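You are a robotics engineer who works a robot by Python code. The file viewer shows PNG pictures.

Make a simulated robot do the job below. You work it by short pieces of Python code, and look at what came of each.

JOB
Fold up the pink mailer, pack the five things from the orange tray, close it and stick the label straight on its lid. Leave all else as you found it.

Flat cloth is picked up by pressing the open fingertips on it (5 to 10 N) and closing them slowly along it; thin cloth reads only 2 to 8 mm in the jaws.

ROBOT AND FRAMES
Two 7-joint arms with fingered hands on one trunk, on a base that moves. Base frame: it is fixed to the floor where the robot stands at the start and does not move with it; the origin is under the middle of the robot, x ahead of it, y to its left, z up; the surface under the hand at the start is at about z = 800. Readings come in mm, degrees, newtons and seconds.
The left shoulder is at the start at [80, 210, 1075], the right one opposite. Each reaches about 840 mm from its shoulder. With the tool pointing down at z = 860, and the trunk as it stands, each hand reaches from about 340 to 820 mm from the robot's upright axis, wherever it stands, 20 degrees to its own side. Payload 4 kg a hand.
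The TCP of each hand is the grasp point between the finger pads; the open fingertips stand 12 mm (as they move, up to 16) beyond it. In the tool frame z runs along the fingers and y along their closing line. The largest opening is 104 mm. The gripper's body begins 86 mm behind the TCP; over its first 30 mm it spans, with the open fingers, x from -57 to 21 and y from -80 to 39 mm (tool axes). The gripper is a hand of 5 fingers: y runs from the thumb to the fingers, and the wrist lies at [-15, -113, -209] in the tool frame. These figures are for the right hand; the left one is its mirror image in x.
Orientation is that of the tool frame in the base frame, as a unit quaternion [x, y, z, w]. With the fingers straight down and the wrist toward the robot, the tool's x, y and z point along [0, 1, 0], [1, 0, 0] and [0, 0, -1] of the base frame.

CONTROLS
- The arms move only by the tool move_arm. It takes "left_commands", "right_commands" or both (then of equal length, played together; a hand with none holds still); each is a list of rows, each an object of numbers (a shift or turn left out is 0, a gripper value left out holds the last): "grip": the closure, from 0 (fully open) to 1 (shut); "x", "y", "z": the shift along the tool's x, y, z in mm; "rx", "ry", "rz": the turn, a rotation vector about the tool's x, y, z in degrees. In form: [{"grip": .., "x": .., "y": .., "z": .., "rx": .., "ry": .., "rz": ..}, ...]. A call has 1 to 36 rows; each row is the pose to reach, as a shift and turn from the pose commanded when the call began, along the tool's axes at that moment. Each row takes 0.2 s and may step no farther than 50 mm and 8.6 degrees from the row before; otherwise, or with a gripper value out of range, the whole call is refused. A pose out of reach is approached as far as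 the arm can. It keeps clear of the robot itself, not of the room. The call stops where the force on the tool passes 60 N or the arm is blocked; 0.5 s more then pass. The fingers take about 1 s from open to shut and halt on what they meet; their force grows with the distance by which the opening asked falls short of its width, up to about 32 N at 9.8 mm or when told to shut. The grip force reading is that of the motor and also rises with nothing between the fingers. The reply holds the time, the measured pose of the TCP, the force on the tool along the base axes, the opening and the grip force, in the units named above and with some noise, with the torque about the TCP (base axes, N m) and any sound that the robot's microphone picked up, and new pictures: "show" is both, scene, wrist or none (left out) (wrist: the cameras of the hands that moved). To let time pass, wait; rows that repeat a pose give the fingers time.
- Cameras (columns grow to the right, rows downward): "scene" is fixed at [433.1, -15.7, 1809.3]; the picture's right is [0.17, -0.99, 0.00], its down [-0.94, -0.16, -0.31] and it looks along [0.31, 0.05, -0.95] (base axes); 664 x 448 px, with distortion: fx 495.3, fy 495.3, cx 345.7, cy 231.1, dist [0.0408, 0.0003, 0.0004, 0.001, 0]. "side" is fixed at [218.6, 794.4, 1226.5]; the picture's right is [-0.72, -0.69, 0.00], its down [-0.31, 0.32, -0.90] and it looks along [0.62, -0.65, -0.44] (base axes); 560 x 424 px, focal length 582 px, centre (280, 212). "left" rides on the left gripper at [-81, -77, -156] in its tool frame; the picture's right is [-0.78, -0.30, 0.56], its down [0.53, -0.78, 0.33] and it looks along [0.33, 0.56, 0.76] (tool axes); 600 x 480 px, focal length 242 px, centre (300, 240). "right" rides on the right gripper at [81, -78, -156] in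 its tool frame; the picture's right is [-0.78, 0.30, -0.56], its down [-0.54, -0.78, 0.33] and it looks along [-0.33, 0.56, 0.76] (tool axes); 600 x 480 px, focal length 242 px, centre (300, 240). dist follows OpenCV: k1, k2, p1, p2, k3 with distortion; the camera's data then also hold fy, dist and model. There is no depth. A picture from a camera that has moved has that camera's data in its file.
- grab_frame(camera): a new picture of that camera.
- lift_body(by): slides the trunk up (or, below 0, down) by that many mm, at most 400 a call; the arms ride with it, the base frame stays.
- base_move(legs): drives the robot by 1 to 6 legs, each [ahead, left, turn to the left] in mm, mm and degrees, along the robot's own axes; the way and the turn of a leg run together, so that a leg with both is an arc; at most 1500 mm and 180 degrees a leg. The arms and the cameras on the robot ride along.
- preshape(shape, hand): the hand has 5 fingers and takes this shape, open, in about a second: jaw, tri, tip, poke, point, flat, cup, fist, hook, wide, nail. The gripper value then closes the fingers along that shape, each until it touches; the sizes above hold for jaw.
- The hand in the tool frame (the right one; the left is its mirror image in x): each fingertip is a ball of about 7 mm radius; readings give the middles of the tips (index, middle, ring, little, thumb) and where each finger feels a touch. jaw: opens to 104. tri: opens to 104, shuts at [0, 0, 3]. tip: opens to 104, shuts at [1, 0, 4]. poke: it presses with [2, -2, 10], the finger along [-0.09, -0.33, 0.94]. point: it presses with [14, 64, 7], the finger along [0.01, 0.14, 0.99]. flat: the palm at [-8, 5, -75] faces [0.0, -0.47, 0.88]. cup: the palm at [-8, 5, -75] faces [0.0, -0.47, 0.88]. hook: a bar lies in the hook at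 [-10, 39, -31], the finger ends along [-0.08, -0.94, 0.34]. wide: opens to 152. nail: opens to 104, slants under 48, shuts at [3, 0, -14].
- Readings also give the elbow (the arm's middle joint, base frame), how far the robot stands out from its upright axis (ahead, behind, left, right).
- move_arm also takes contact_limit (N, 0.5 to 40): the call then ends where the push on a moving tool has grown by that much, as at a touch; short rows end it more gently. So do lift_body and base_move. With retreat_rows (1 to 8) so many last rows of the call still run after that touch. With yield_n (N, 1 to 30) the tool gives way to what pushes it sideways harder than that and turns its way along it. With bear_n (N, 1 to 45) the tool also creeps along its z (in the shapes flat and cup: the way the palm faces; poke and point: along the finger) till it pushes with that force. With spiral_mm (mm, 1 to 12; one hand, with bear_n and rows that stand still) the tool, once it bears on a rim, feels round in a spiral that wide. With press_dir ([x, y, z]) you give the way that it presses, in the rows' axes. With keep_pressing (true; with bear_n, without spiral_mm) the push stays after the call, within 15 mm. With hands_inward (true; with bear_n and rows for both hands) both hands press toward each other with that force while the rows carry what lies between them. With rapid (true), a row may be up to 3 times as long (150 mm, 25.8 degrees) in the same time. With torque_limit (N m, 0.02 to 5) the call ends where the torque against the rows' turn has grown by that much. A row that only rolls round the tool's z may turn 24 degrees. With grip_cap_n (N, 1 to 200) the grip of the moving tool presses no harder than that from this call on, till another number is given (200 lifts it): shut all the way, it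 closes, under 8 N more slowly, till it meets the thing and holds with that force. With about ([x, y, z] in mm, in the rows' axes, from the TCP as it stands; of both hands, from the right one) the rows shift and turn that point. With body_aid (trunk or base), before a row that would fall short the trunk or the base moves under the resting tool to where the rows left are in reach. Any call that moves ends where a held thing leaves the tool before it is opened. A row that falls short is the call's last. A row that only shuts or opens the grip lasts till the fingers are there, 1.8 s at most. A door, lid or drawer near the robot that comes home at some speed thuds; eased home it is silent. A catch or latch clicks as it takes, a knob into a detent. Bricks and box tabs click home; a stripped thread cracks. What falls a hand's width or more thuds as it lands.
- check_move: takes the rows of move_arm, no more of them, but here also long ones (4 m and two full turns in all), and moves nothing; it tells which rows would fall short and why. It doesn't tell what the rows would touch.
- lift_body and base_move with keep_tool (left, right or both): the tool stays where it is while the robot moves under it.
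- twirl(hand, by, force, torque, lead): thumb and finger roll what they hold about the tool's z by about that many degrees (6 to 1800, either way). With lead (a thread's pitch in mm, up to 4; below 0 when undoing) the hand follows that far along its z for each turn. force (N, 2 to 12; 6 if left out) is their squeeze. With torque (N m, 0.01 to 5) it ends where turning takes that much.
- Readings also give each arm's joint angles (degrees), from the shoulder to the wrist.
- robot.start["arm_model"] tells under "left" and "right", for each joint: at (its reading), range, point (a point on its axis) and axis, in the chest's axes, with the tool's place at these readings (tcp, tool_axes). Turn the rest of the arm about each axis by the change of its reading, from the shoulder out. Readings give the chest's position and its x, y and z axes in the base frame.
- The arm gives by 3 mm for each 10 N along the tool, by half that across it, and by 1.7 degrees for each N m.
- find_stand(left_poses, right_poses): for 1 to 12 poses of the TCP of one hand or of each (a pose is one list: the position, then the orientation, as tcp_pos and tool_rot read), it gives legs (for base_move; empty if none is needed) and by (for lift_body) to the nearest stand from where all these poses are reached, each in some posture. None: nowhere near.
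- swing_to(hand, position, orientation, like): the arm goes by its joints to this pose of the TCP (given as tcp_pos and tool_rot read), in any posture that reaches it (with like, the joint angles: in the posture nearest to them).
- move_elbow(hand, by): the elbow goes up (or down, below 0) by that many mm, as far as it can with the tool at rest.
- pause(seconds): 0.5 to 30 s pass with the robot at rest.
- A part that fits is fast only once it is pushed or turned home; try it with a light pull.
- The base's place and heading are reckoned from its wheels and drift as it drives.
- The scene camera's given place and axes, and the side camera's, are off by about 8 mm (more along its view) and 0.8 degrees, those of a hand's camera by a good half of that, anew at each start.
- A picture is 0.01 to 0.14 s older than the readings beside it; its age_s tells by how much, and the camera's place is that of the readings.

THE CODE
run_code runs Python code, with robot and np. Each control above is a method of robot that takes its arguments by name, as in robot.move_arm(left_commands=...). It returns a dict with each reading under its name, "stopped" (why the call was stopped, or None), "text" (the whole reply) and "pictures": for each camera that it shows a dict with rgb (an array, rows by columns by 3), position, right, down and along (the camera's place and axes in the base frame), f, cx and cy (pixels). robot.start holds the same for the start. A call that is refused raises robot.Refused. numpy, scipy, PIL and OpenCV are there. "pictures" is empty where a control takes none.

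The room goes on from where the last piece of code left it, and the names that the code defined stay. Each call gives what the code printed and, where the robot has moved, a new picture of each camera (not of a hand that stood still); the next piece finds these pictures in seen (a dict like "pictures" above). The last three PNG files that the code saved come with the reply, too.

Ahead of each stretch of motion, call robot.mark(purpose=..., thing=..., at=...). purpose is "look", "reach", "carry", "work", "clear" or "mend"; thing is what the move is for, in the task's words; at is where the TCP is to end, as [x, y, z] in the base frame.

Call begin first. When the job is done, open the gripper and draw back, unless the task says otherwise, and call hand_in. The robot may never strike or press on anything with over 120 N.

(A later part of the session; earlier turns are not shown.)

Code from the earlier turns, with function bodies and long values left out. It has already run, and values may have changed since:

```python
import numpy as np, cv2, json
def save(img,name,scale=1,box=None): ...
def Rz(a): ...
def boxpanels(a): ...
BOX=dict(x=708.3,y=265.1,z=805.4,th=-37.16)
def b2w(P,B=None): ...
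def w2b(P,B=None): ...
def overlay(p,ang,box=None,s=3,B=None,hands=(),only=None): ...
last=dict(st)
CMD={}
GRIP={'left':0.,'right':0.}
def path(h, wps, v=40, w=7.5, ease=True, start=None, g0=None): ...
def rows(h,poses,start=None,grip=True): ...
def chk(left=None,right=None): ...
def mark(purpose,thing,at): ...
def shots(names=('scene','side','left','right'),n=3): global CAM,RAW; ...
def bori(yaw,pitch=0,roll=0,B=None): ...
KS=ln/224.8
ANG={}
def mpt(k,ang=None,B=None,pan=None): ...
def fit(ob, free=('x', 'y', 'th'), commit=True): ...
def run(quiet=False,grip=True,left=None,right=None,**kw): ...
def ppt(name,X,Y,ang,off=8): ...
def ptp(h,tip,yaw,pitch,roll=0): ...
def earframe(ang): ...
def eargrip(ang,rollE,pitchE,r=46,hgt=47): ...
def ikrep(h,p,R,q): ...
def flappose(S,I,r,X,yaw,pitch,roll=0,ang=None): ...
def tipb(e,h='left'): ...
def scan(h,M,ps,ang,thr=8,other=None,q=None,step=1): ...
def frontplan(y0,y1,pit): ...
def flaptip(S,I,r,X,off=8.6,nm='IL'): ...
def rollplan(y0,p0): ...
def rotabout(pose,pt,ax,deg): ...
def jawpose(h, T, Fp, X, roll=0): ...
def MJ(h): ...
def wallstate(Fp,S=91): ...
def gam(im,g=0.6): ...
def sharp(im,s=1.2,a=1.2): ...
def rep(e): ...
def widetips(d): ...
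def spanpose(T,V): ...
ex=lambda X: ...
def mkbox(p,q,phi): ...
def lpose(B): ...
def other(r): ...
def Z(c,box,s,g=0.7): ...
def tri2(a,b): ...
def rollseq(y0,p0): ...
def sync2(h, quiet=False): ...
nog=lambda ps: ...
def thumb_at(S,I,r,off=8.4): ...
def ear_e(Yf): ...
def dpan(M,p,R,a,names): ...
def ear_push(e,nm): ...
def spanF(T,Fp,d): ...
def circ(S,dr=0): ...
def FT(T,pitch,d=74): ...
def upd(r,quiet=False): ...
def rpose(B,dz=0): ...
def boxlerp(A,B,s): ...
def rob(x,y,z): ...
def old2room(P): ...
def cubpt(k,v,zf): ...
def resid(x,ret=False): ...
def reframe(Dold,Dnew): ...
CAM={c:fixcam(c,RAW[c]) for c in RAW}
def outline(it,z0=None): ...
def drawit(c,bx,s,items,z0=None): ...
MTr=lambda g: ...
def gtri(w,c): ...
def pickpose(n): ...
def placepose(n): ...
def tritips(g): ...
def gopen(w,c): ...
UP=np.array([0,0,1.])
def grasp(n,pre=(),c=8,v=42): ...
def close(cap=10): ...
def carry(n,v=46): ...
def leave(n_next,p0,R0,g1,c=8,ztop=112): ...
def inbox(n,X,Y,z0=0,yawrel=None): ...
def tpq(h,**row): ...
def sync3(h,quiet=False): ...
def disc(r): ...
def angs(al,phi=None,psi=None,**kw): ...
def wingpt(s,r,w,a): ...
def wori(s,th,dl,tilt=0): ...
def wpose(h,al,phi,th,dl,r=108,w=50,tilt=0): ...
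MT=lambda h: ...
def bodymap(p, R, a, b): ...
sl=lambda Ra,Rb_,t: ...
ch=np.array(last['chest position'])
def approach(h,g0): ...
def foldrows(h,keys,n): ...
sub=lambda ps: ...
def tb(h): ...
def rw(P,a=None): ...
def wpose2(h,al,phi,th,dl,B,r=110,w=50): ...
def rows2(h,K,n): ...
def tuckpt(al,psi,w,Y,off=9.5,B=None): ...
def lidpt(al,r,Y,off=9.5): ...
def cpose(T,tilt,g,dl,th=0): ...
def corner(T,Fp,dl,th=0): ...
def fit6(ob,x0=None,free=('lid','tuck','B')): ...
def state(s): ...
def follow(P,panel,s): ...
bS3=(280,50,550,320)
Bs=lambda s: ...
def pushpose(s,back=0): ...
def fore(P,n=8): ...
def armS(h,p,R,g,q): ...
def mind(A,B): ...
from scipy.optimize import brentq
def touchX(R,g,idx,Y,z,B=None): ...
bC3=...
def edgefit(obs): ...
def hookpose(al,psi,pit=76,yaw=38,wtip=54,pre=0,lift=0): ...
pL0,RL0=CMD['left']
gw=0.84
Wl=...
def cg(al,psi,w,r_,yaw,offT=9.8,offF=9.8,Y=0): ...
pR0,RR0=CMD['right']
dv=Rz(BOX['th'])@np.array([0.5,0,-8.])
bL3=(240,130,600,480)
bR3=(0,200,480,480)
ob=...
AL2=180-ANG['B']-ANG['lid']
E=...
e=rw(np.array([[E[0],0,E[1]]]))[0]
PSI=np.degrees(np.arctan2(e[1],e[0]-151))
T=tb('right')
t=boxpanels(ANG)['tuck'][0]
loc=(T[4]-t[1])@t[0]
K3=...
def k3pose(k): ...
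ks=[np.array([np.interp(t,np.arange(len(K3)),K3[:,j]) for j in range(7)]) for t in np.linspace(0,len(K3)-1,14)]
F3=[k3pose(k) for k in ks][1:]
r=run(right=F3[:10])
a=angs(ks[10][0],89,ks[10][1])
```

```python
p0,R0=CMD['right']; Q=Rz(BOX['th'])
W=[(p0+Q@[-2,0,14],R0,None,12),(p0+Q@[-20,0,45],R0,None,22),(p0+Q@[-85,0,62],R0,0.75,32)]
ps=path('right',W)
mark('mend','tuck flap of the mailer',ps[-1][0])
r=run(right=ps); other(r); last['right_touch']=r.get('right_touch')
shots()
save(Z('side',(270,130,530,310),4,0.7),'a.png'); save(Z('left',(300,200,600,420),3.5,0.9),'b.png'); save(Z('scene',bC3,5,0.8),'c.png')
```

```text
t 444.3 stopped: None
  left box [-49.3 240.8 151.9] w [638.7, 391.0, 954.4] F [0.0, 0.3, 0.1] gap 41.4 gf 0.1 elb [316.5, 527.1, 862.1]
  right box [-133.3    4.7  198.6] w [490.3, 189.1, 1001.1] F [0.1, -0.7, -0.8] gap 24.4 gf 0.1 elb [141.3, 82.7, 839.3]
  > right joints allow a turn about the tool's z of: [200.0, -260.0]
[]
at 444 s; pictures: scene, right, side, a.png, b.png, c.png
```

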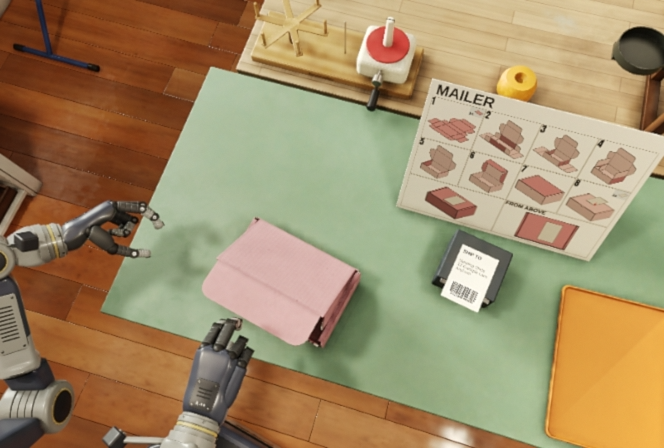

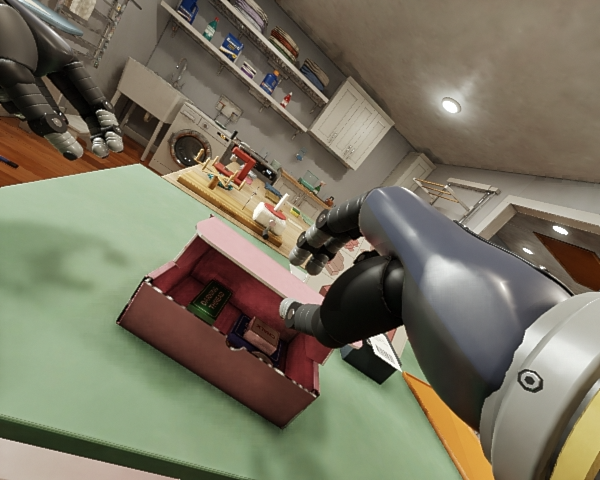

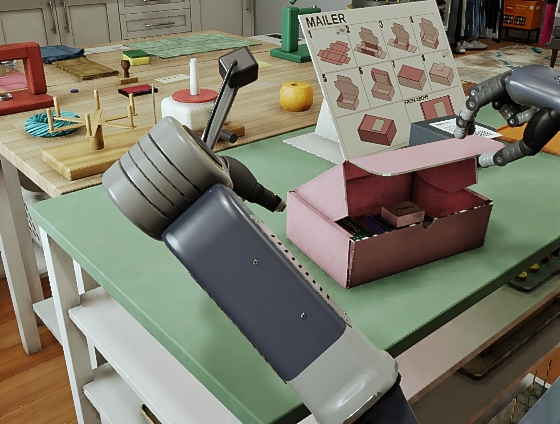

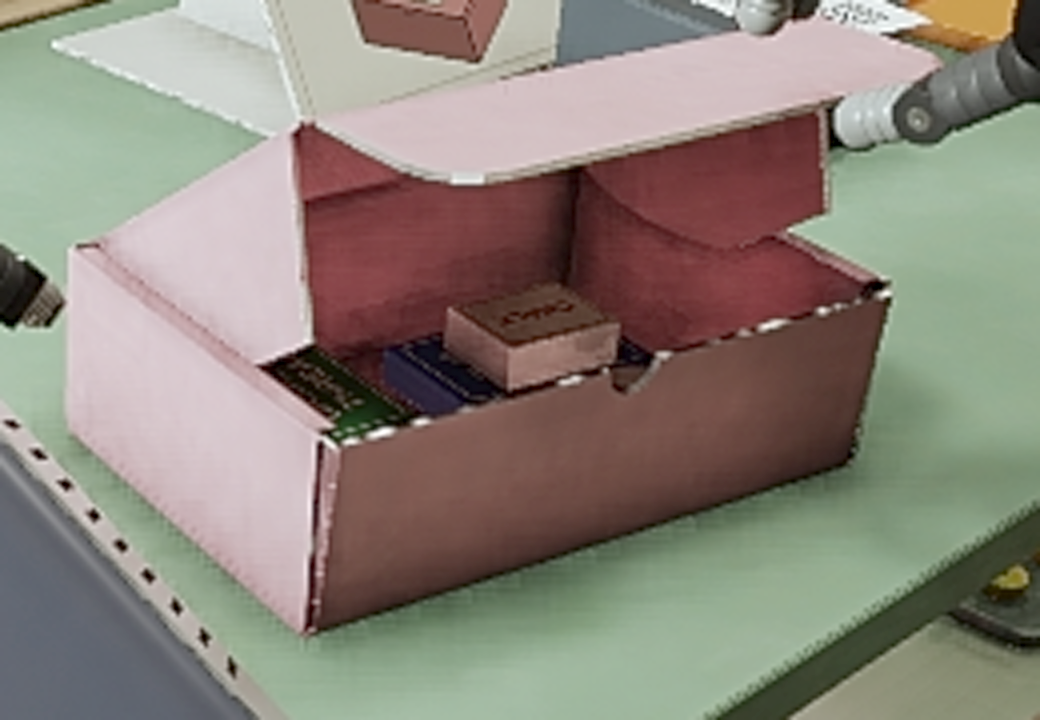

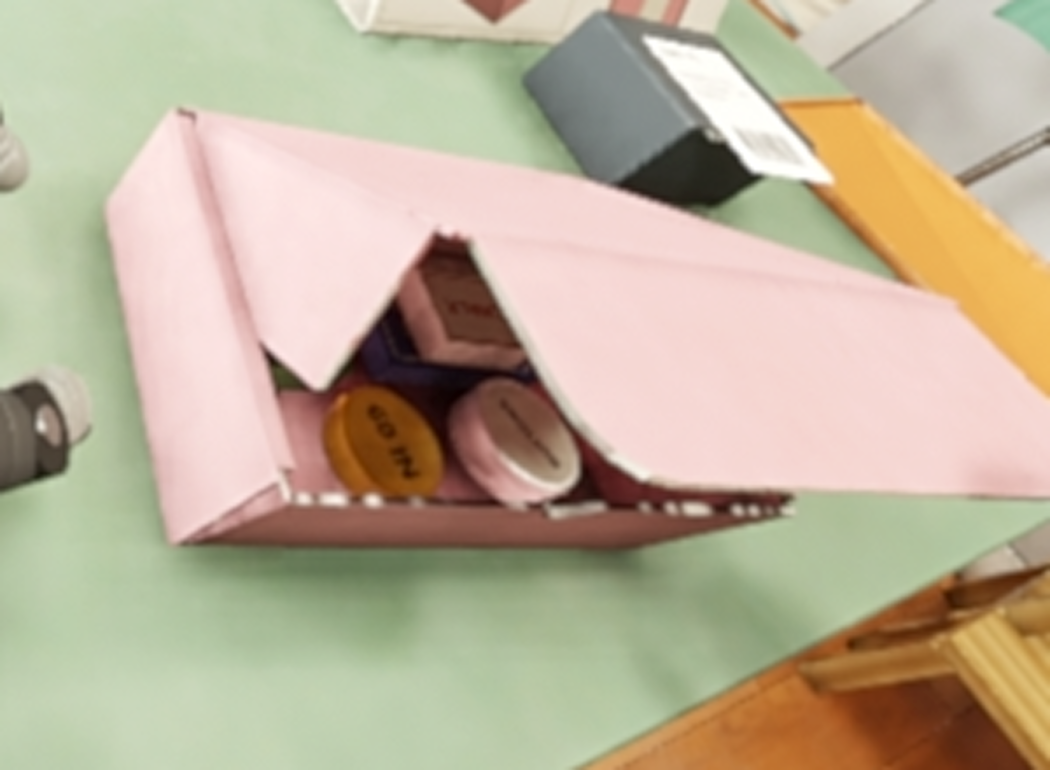

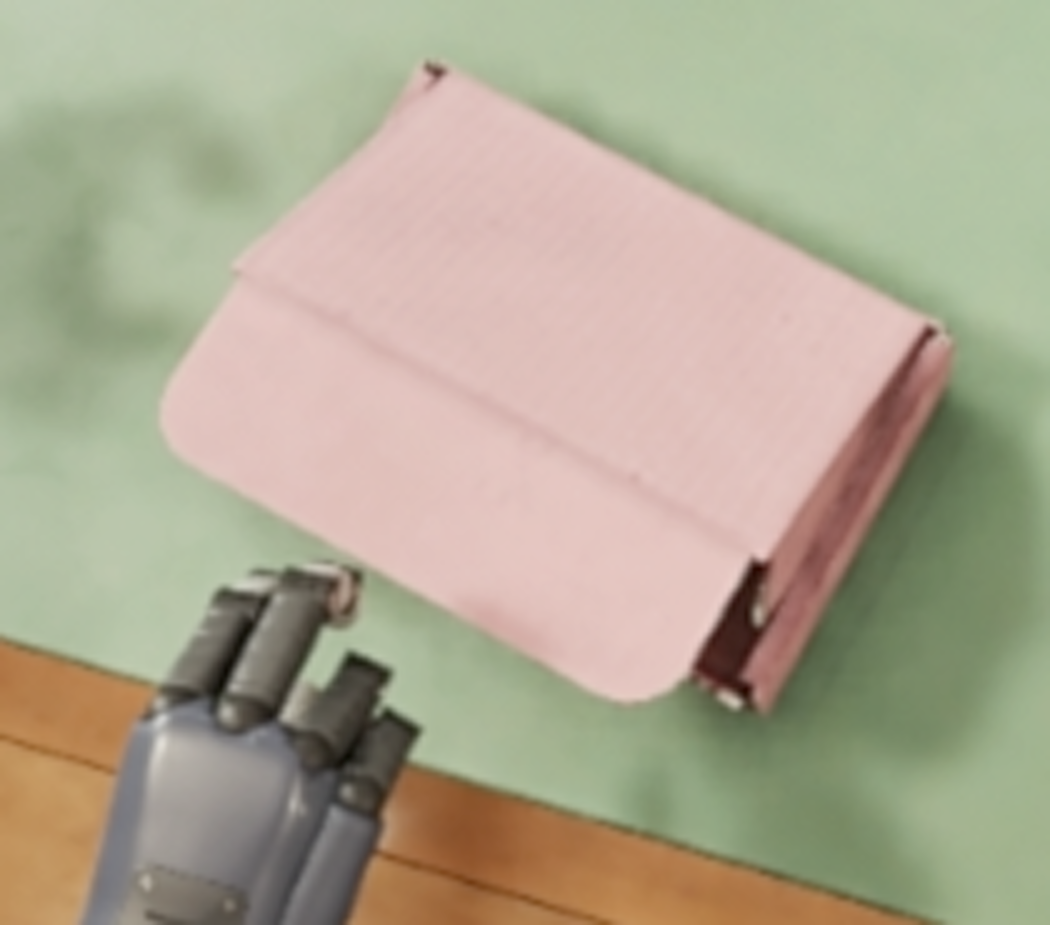

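```python
bS4=(270,130,530,310); bL4=(300,200,600,420); bR4=(90,190,360,440)
ANG.update(lid=180-ANG['B']-35,tuck=30); BOX.update(x=632,y=142)
ob=[('side',bS4,4,{'cFL':(305,632),'cBL':(68,428),'sBL':(72,248),'lidL':(301,124),'fL':(339,447),'fR':(888,291),'wL':(310,345),'wR':(828,210),'FR':(852,460)}),
    ('left',bL4,3.5,{'lidL':(452,232),'lidR':(955,302),'fL':(289,497),'fR':(792,510),'cFL':(170,543),'cBL':(107,208),'wL':(320,388),'hL':(196,113)}),
    ('scene',bC3,5,{'lidL':(233,268),'lidR':(768,562),'hL':(447,68),'hR':(925,327),'fR':(738,706),'sFR':(768,712)})]
fit(ob,('x','y','th','B','lid','F','wL','wR'),commit=True); AL2=180-ANG['B']-ANG['lid']; print('alpha',AL2)
E=edgefit([('left',bL4,3.5,(700,486)),('left',bL4,3.5,(1000,496)),('scene',bC3,5,(220,482)),('scene',bC3,5,(560,676)),('side',bS4,4,(520,177)),('side',bS4,4,(800,110))])
e=rw(np.array([[E[0],0,E[1]]]))[0]; PSI=np.degrees(np.arctan2(e[1],e[0]-151)); print('len',np.hypot(e[0]-151,e[1]),'psi',PSI); ANG['tuck']=PSI
save(overlay(CAM['right'],ANG,bR4,4,only=['lid','tuck','wL','wR','F']),'a.png'); save(overlay(CAM['left'],ANG,bL4,3.5,only=['lid','tuck','wL','F','SL','B']),'b.png')
print(w2b(ch),last['left_joint angles'],last['right_joint angles'])
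```

```text
{'x': 628.8, 'y': 141.9, 'th': -17.6, 'B': 89.2, 'lid': 54.7, 'F': 85.1, 'wL': 88.2, 'wR': 91.8} res {'si:fR': (2.0, 0.1), 'si:wR': (0.2, 1.6), 'le:fL': (1.7, -0.5), 'le:fR': (1.2, -1.5), 'le:cBL': (-1.3, -1.6), 'sc:sFR': (-3.5, -2.6)}
alpha 36.151647591943714
[-110.5  165. ] [-0.3 -0.8  0.9  0.8 -0.3  0.9]
len 67.76561419511194 psi 33.65726919381984
[-622.7   -5.2  322.2] [26.6, 34.1, 1.9, 93.8, 51.5, -88.3, 22.2] [-11.2, 21.8, -31.7, 125.5, -26.0, -75.6, 26.1]
at 444 s; pictures: a.png, b.png
```

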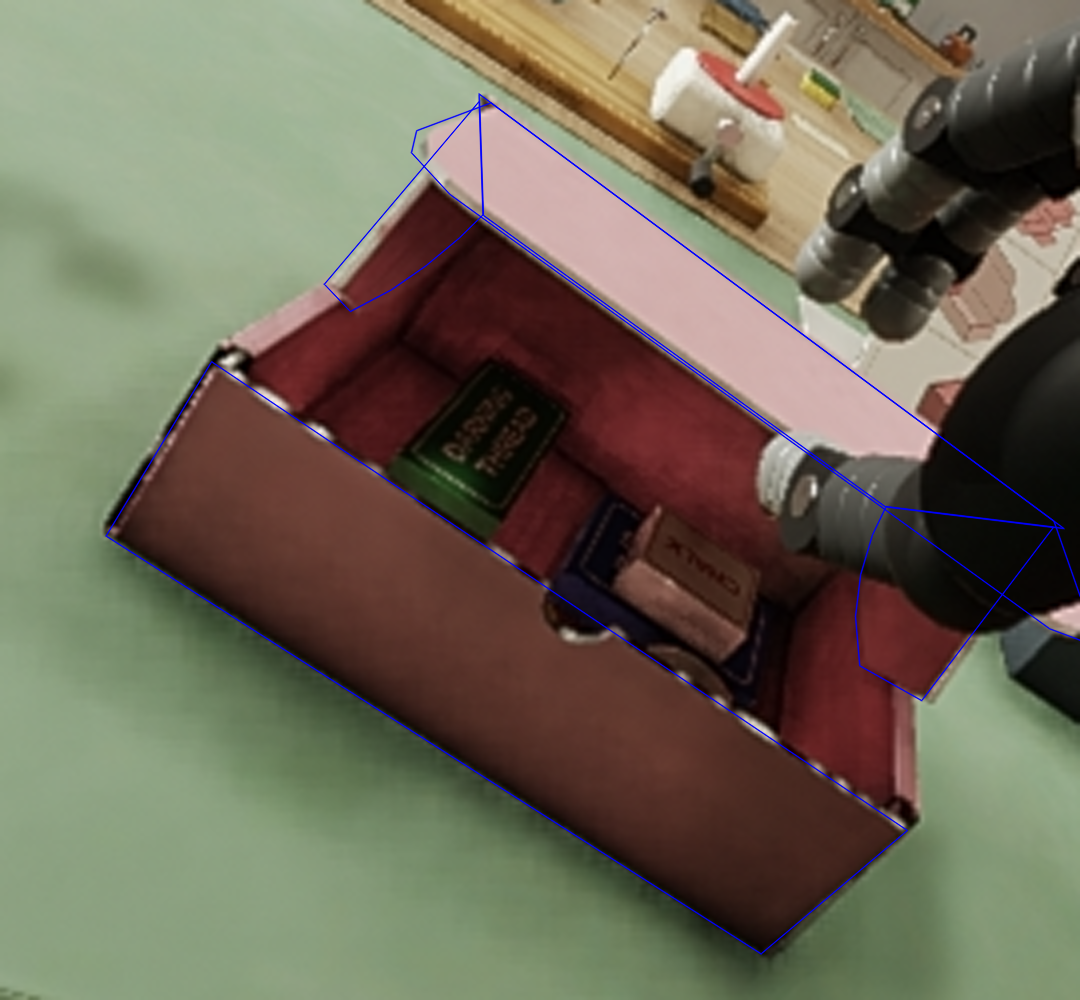

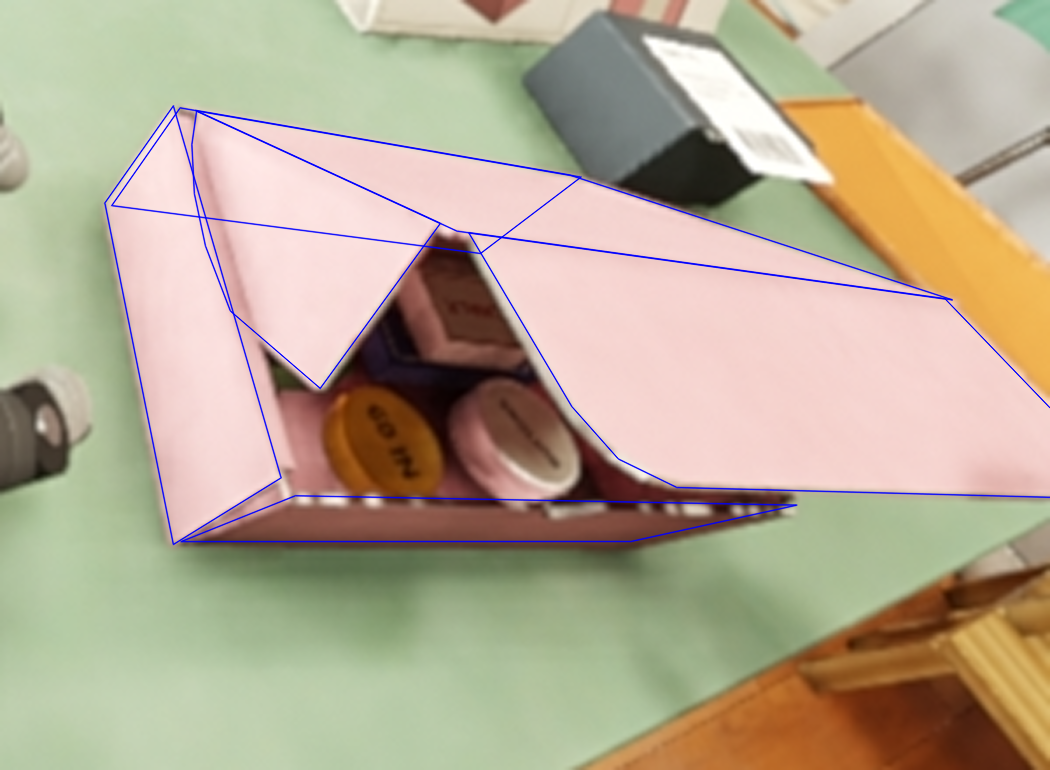

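```python
sync3('left'); sync3('right'); ANG.update(wL=89,wR=89)
GT=0.95; MR=MTr(GT); ML=MT('left')(GT)
mf=MR[0][np.char.startswith(MR[1],'mf')][::-1,:3]; sl_=np.r_[0,np.cumsum(np.linalg.norm(np.diff(mf,axis=0),axis=1))]; print(np.round(mf[::3],1).tolist())
def backpt(d):
    P=lambda t:np.array([np.interp(t,sl_,mf[:,k]) for k in range(3)])
    u=P(d+3)-P(max(d-3,0)); u/=np.linalg.norm(u); n=np.array([0,-u[2],u[1]]); n/=np.linalg.norm(n); return (P(d)+n*8)*[0,1,1],n
YR=-12
def edgepose(al,psi,pit,d,push=0):
    R=bori(3,pit,0); E=ppt('tuck',296+67/KS,YR/KS,angs(al,89,psi),1.3)[0]; b,n=backpt(d); return b2w(E)-R@(b-n*push),R,GT
K4=np.array([(AL2,PSI,12,15,-0.0),(AL2,45,14,15,1.5),(AL2-.3,60,18,14,2),(AL2-.6,75,23,12,2),(AL2-.8,89,28,10,2),(AL2-1,101,33,8,2)])
k4=[np.array([np.interp(t,np.arange(len(K4)),K4[:,j]) for j in range(5)]) for t in np.linspace(0,len(K4)-1,13)]
F4=[edgepose(*k) for k in k4]
print([round(np.degrees(np.arcsin(-(e[1]@backpt(k[3])[1])[2]))) for e,k in zip(F4,k4)][::3])
pE,RE,_=edgepose(AL2,PSI,12,15,-5); p0,R0=CMD['right']; Q=Rz(BOX['th'])
psR=path('right',[(pE+Q@[-14,0,10],RE,GT,24),(pE,RE,GT,14)],v=30,w=6)
RLp=bori(-62,24,0); RLr=50; YLp=32
def lidpose(al,r_=RLr,gap=0):
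    a=angs(al,89); P,n=ppt('lid',148+r_/KS,YLp/KS,a,0); T=MT('left')(GT)[0]; tipc=np.array([0,-10.1,2.6])
    f=lambda o: dpan(ML,b2w(P+n*o)-RLp@tipc,RLp,a,['lid'])[0][0]-2.7-gap
    o=brentq(f,8,60); p=b2w(P+n*o)-RLp@tipc; return p,RLp,GT
pL,_,_=lidpose(AL2,gap=-1); pl0,Rl0=CMD['left']; nL=Q@ppt('lid',200,0,ANG)[1]
psL=path('left',[(b2w([15,160,195]),sl(Rl0,RLp,0.6),0.85),(pL+nL*40+Q@[0,22,5],RLp,GT,36),(pL+nL*10,RLp,GT,22),(pL,RLp,GT,6)],v=42)
print(len(psL),len(psR)); psRp=psR+[psR[-1]]*(len(psL)-len(psR))
chk(left=psL+[psL[-1]]*13,right=psRp+F4)
SLn,qL,e,ea,P=armS('left',pL,RLp,GT,np.array(last['left_joint angles'])); print(np.round(qL),e,ea,dpan(ML,pL,RLp,ANG,['lid','tuck']))
SRn=armS('right',pE,RE,GT,np.array(last['right_joint angles']))[0]
scan('left',MT('left'),psL,ANG,thr=14,other=SRn,step=3); q=scan('right',MTr,psR,ANG,thr=8,other=SLn,step=3)
q=scan('right',MTr,F4,lambda i:angs(k4[i][0],89,k4[i][1]),thr=12,other=SLn,q=q)
```

```text
left cmd-meas [-0.5 -0.8  1.1] deg 0.15 cmd-record [-0.   0.5 -0. ] 0.01
right cmd-meas [-0.4 -0.2  1.1] deg 0.14 cmd-record [ 0.1 -0.6 -0.1] 0.0
[[-9.5, 9.3, 4.0], [-8.4, 22.6, -9.5], [-7.6, 27.9, -20.8], [-6.8, 33.2, -32.1], [-5.6, 32.2, -51.4], [-4.4, 31.3, -70.6]]
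[32, 29, 24, 18, 11]
16 8
check: every row is in reach
left fingertips at the last pose, as now bent (base frame): [[679.0, 123.0, 927.0], [697.0, 125.0, 928.0], [703.0, 184.0, 968.0], [713.0, 190.0, 973.0], [679.0, 175.0, 906.0]]
right fingertips at the last pose, as now bent (base frame): [[559.0, 161.0, 901.0], [555.0, 144.0, 901.0], [497.0, 142.0, 937.0], [489.0, 132.0, 941.0], [524.0, 161.0, 880.0]]
[  7.  59. -20.  50.  67. -70. -55.] 0.0 0.0 [(np.float64(1.6999999999999726), np.str_('th3')), (np.float64(41.554414425869474), np.str_('th1'))]
0 [-60, 234, 156] [35, 36, -11, 92, 57, -83, 21]  
3 [-25, 199, 174] [43, 49, -34, 81, 73, -71, 6]  
6 [11, 164, 193] [37, 61, -40, 69, 84, -68, -15]  
9 [49, 94, 172] [23, 66, -39, 54, 85, -66, -39]  
12 [62, 34, 138] [12, 67, -36, 46, 81, -65, -54]  
13 [54, 25, 125] [12, 64, -36, 48, 80, -64, -53]  lid-th3:11
14 [51, 25, 120] [13, 63, -36, 50, 79, -64, -53]  lid-th3:5
15 [49, 25, 118] [13, 62, -35, 50, 79, -64, -53]  lid-th3:2
0 [-147, 1, 197] [-15, 23, -27, 124, -26, -79, 25]  
3 [-150, -7, 183] [-41, 32, 3, 119, -28, -95, 14]  
6 [-144, -14, 166] [-72, 50, 46, 112, -47, -89, -6]  
7 [-139, -14, 163] [-74, 52, 50, 111, -49, -85, -8]  tuck-mf3:4
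0 [-134, -13, 160] [-75, 53, 52, 110, -49, -83, -9]  tuck-mf3:-1
1 [-134, -13, 154] [-75, 51, 53, 111, -48, -82, -8]  tuck-mf3:-2
2 [-133, -13, 148] [-75, 48, 52, 111, -46, -82, -6]  tuck-mf3:-3
3 [-131, -13, 140] [-74, 44, 49, 111, -43, -81, -3]  tuck-mf3:-3
4 [-129, -13, 132] [-71, 39, 45, 112, -40, -81, 1]  tuck-mf3:-3
5 [-126, -13, 125] [-68, 34, 41, 112, -37, -79, 6]  tuck-mf3:-3
6 [-122, -13, 118] [-65, 29, 36, 112, -35, -77, 10]  tuck-mf3:-3
7 [-117, -13, 112] [-61, 26, 31, 111, -34, -75, 14]  tuck-mf3:-2
8 [-112, -13, 106] [-58, 23, 27, 111, -34, -72, 18]  tuck-mf3:-2
9 [-107, -13, 101] [-55, 20, 24, 110, -34, -69, 21]  tuck-mf3:-2
10 [-101, -13, 97] [-53, 18, 21, 109, -34, -66, 23]  tuck-mf3:-2
11 [-96, -13, 94] [-51, 17, 18, 108, -35, -62, 26]  tuck-mf3:-2
12 [-90, -13, 91] [-49, 15, 16, 107, -37, -59, 28]  F-th3:7 tuck-mf3:-2
at 444 s; pictures: scene, side
```

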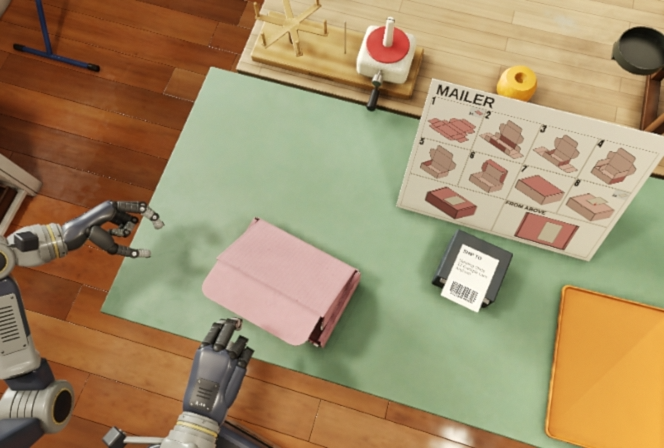

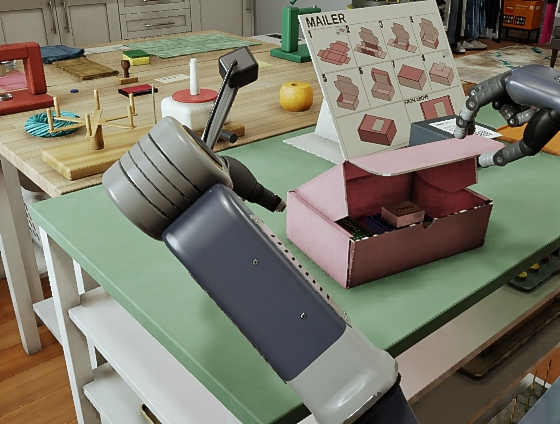

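```python
YR=-4; YLp=24
def edgepose(al,psi,pit,d,push=0):
    R=bori(7,pit,0); E=ppt('tuck',296+67/KS,YR/KS,angs(al,89,psi),1.3)[0]; b,n=backpt(d); return b2w(E)-R@(b-n*push),R,GT
K4[:,2]=[15,16,19,23,28,33]
k4=[np.array([np.interp(t,np.arange(len(K4)),K4[:,j]) for j in range(5)]) for t in np.linspace(0,len(K4)-1,13)]
F4=[edgepose(*k) for k in k4]
pE,RE,_=edgepose(AL2,PSI,15,15,-6)
psR=path('right',[(pE+Q@[-14,0,10],RE,GT,24),(pE,RE,GT,14)],v=30,w=6)
pL,_,_=lidpose(AL2,gap=-0.5)
psL=path('left',[(b2w([15,160,195]),sl(Rl0,RLp,0.6),0.85),(pL+nL*40+Q@[0,22,5],RLp,GT,36),(pL+nL*10,RLp,GT,22),(pL,RLp,GT,6)],v=42)
psRp=[(*CMD['right'],GRIP['right'])]*(len(psL)-len(psR)-3)+psR+[psR[-1]]*3
c=robot.check_move(left_commands=rows('left',psL+[psL[-1]]*13),right_commands=rows('right',psRp+F4))['text']; print(c[:60])
SLn=armS('left',pL,RLp,GT,qL)[0]; print([mind(armS('right',e[0],e[1],GT,np.array(last['right_joint angles']))[0],SLn) for e in F4[::4]])
if c.startswith('every row'):
    mark('reach','tuck flap and lid of the mailer',pE)
    r=run(left=psL,right=psRp); other(r)
    for h in('left','right'): last[h+'_touch']=r.get(h+'_touch'); tb(h)
    print(r['right_joint angles'])
    shots()
    save(overlay(CAM['side'],ANG,(270,90,560,310),3.6,only=['wL','lid','tuck','F','SL']),'a.png'); save(overlay(CAM['right'],ANG,(60,130,420,460),3,only=['lid','tuck','wL','F']),'b.png')
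```

```text
every row is in reach
left fingertips at the last pose, as n
[57, 60, 68, 77]
t 447.9 stopped: None
  left box [ 49.6  18.2 117.2] w [681.5, 144.3, 919.7] F [0.7, 0.7, 0.7] gap 5.4 gf 0.0 elb [409.0, 455.5, 954.6]
  right box [-138.3   -8.1  161.6] w [494.5, 176.0, 964.1] F [0.5, -0.3, 0.5] gap 7.0 gf 0.1 elb [218.0, 89.7, 873.3]
  > left_touch: [-, -, -, -, [-2.4, -13.0, 11.6]]
  > left joints allow a turn about the tool's z of: [40.0, -160.0]
  > right joints allow a turn about the tool's z of: [160.0, -230.0]
[]
left tips [[46.3, 5.7, 117.9], [62.5, 12.8, 117.8], [45.7, 25.0, 110.3]] F box [0.5 0.9 0.7] touch [None, None, None, None, [-2.4, -13.0, 11.6]]
right tips [[-128.1, 2.2, 160.3], [-126.5, -15.8, 160.6], [-147.7, -8.7, 156.1]] F box [ 0.6 -0.1  0.5] touch None
[-15.6, 38.1, -22.7, 113.9, -12.5, -103.7, 25.4]
at 448 s; pictures: scene, right, left, side, a.png, b.png
```

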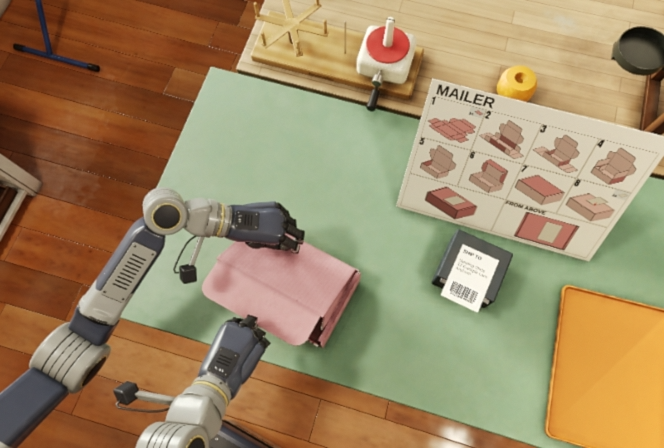

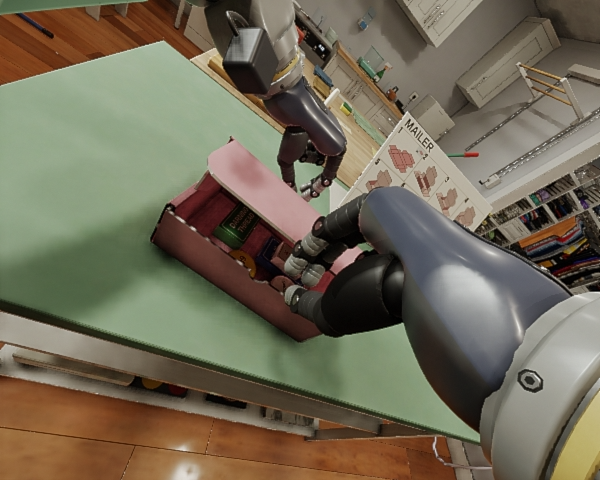

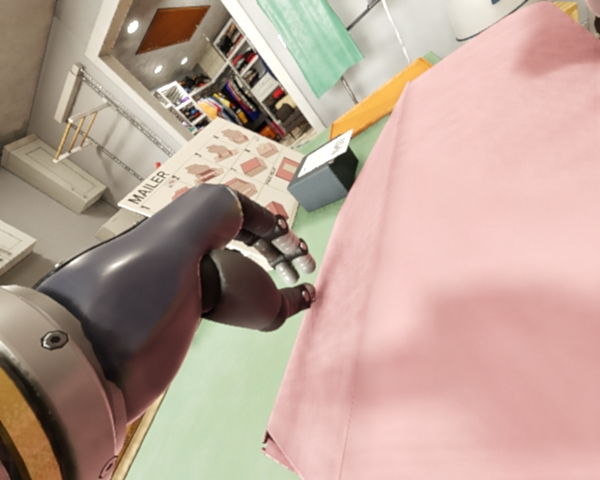

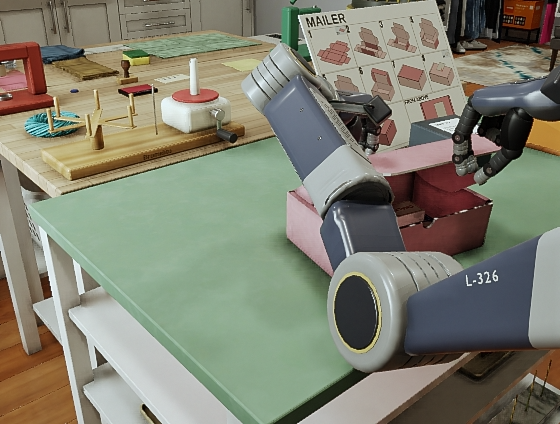

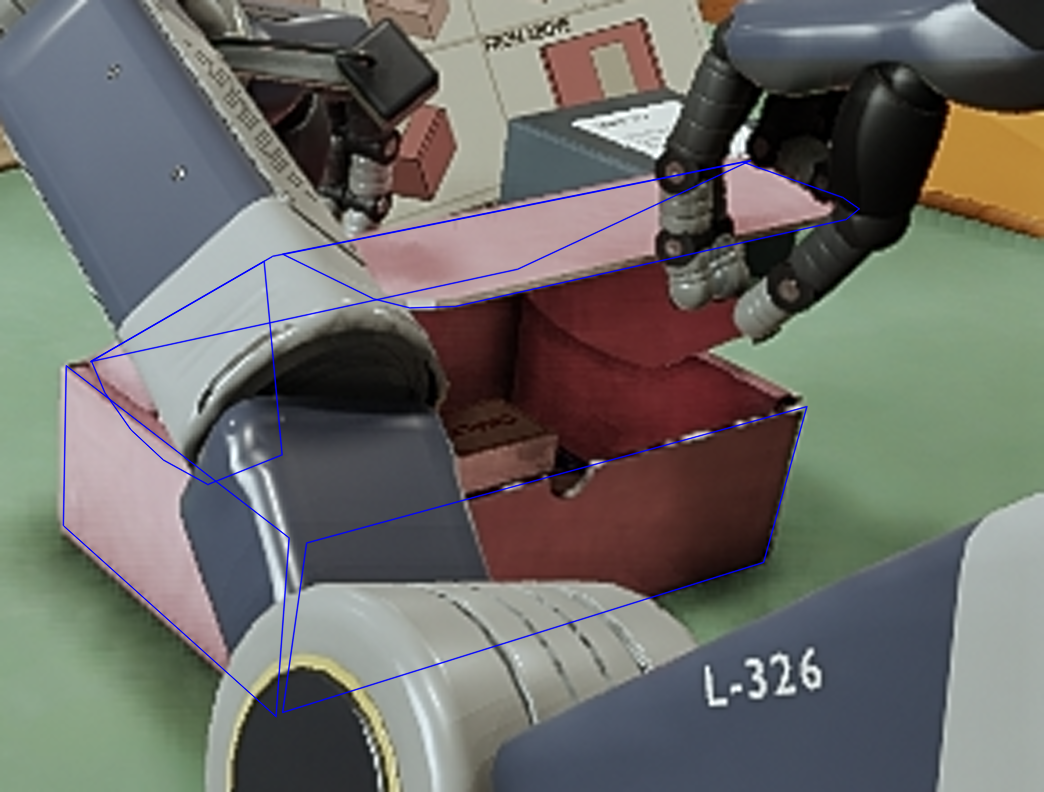

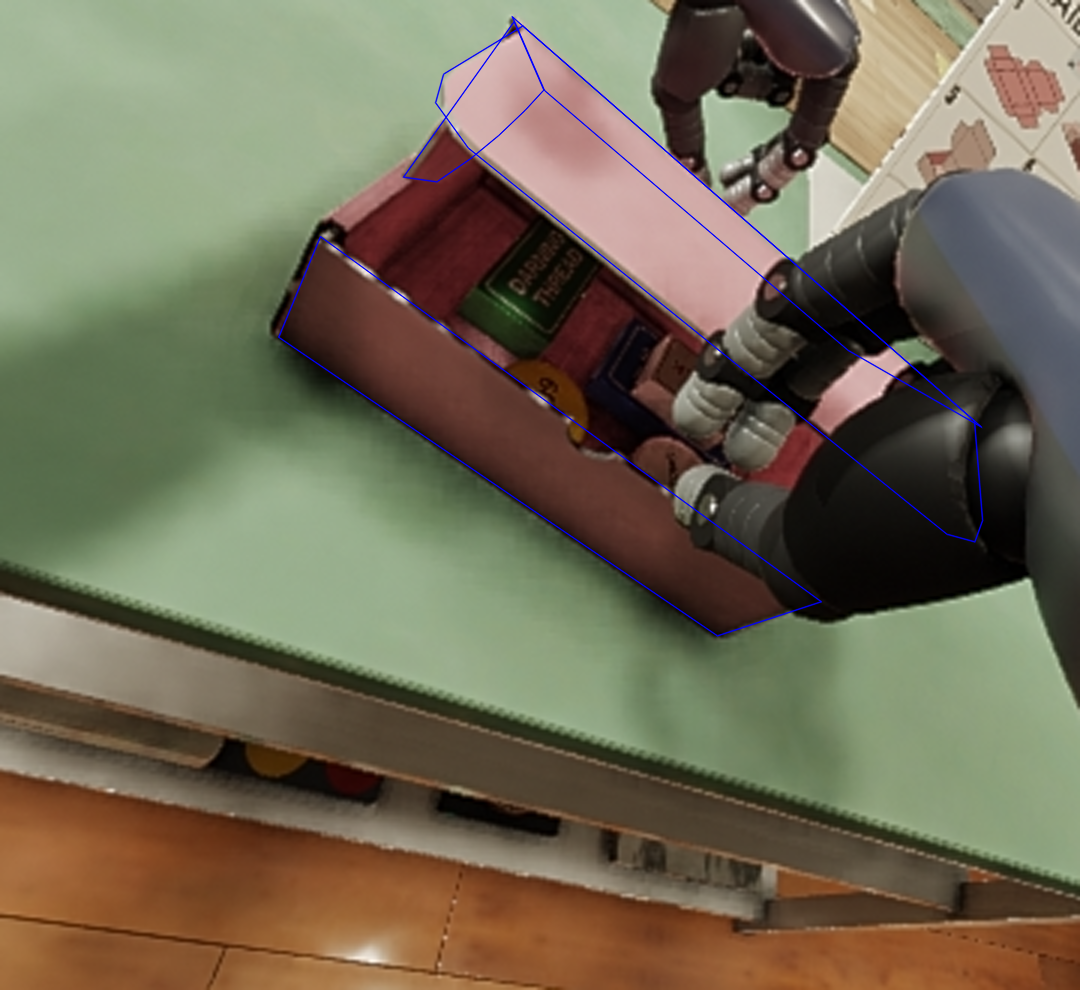

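```python
F4b=[(e[0]-UP*4*(1-i/12),e[1],None) for i,e in enumerate(F4)]
mark('work','tuck flap of the mailer',F4b[-1][0])
r=run(right=F4b[:8],grip=False); other(r)
for h in('left','right'): last[h+'_touch']=r.get(h+'_touch'); tb(h)
shots(); a=angs(k4[7][0]-1,89,k4[7][1]); print(k4[7])
save(overlay(CAM['side'],a,(270,90,560,310),3.6,only=['wL','lid','tuck','F','SL']),'a.png'); save(overlay(CAM['right'],a,(60,130,420,460),3,only=['lid','tuck','wL','F']),'b.png')
```

```text
t 449.9 stopped: None
  left box [ 48.9  17.8 117.8] w [680.7, 144.1, 920.3] F [1.0, 1.1, 2.4] gap 4.9 gf 0.1 elb [409.0, 455.5, 954.6]
  right box [-117.6   -7.   110.1] w [514.5, 170.8, 912.6] F [-3.3, -0.7, 1.1] gap 6.3 gf 0.0 elb [153.8, 82.7, 843.0]
  > left_touch: [-, -, -, -, [-1.6, -13.2, 12.5]]
  > right_touch: [-, [-9.1, 22.1, 2.6], -, -, -]
  > right joints allow a turn about the tool's z of: [180.0, -240.0]
[]
left tips [[45.6, 5.3, 118.5], [61.8, 12.4, 118.4], [46.7, 24.4, 111.3]] F box [0.6 1.4 2.4] touch [None, None, None, None, [-1.6, -13.2, 12.5]]
right tips [[-107.4, 3.3, 110.3], [-107.4, -15.2, 109.5], [-126.2, -7.5, 103.4]] F box [-2.9 -1.7  1.1] touch [None, [-9.1, 22.1, 2.6], None, None, None]
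[35.6 73.8 22.7 12.2  2. ]
at 450 s; pictures: scene, right, side, a.png, b.png
```

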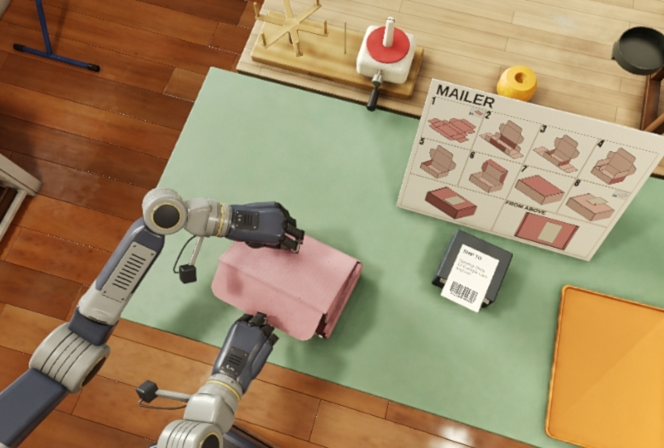

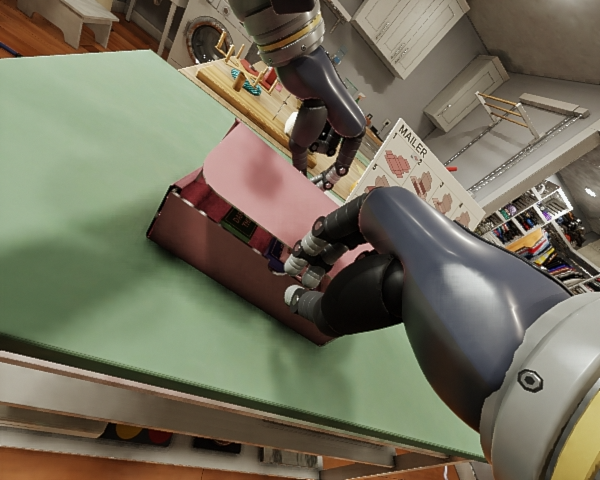

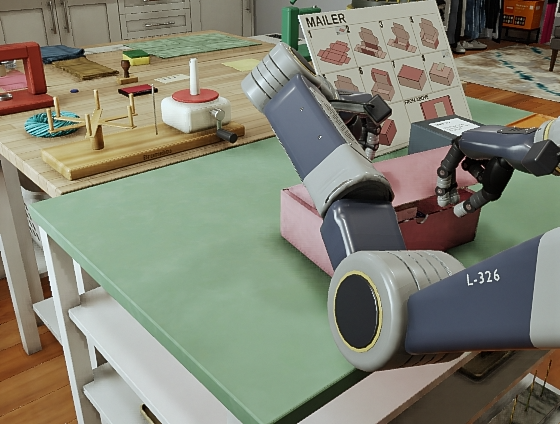

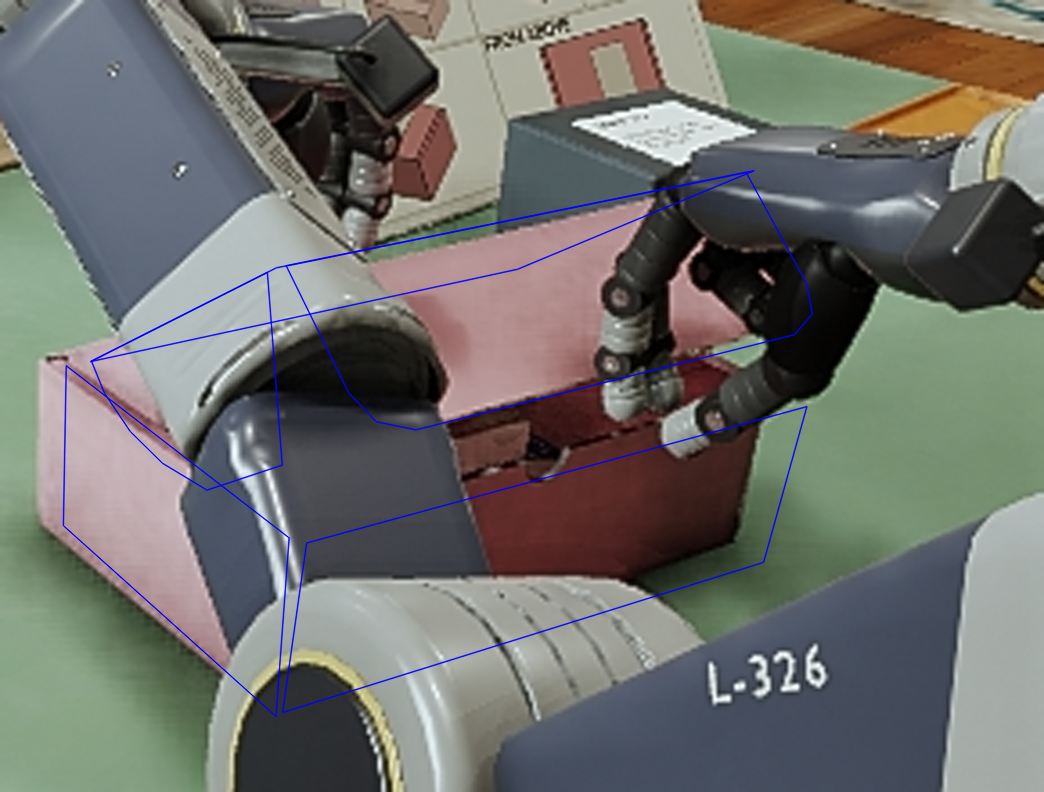

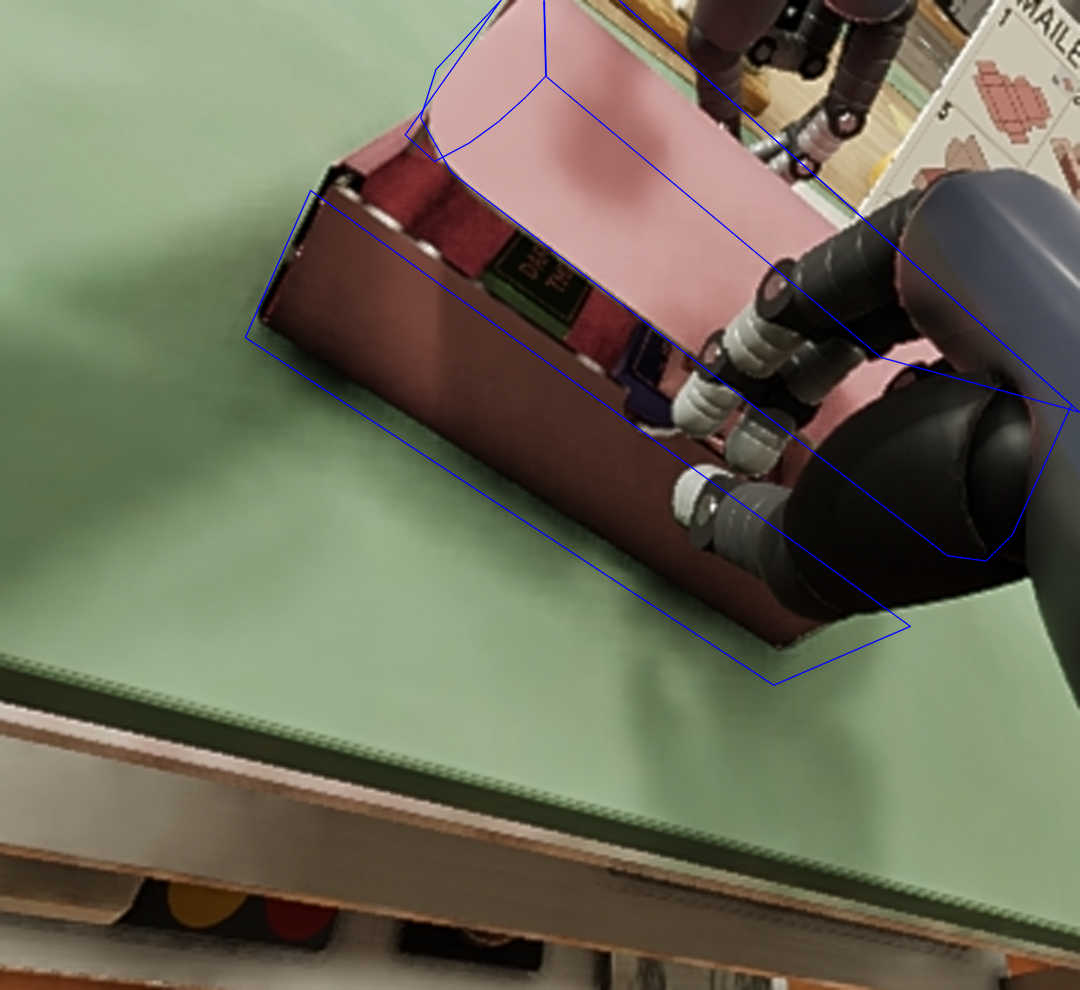

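```python
bR5=(120,80,400,370); bC5=(190,200,380,360); bS5=(270,120,520,290)
save(Z('right',bR5,3.5,0.7),'a.png'); save(Z('scene',bC5,5,0.8),'b.png'); save(Z('side',bS5,4,0.7),'c.png')
```

```text
at 450 s; pictures: a.png, b.png, c.png
```

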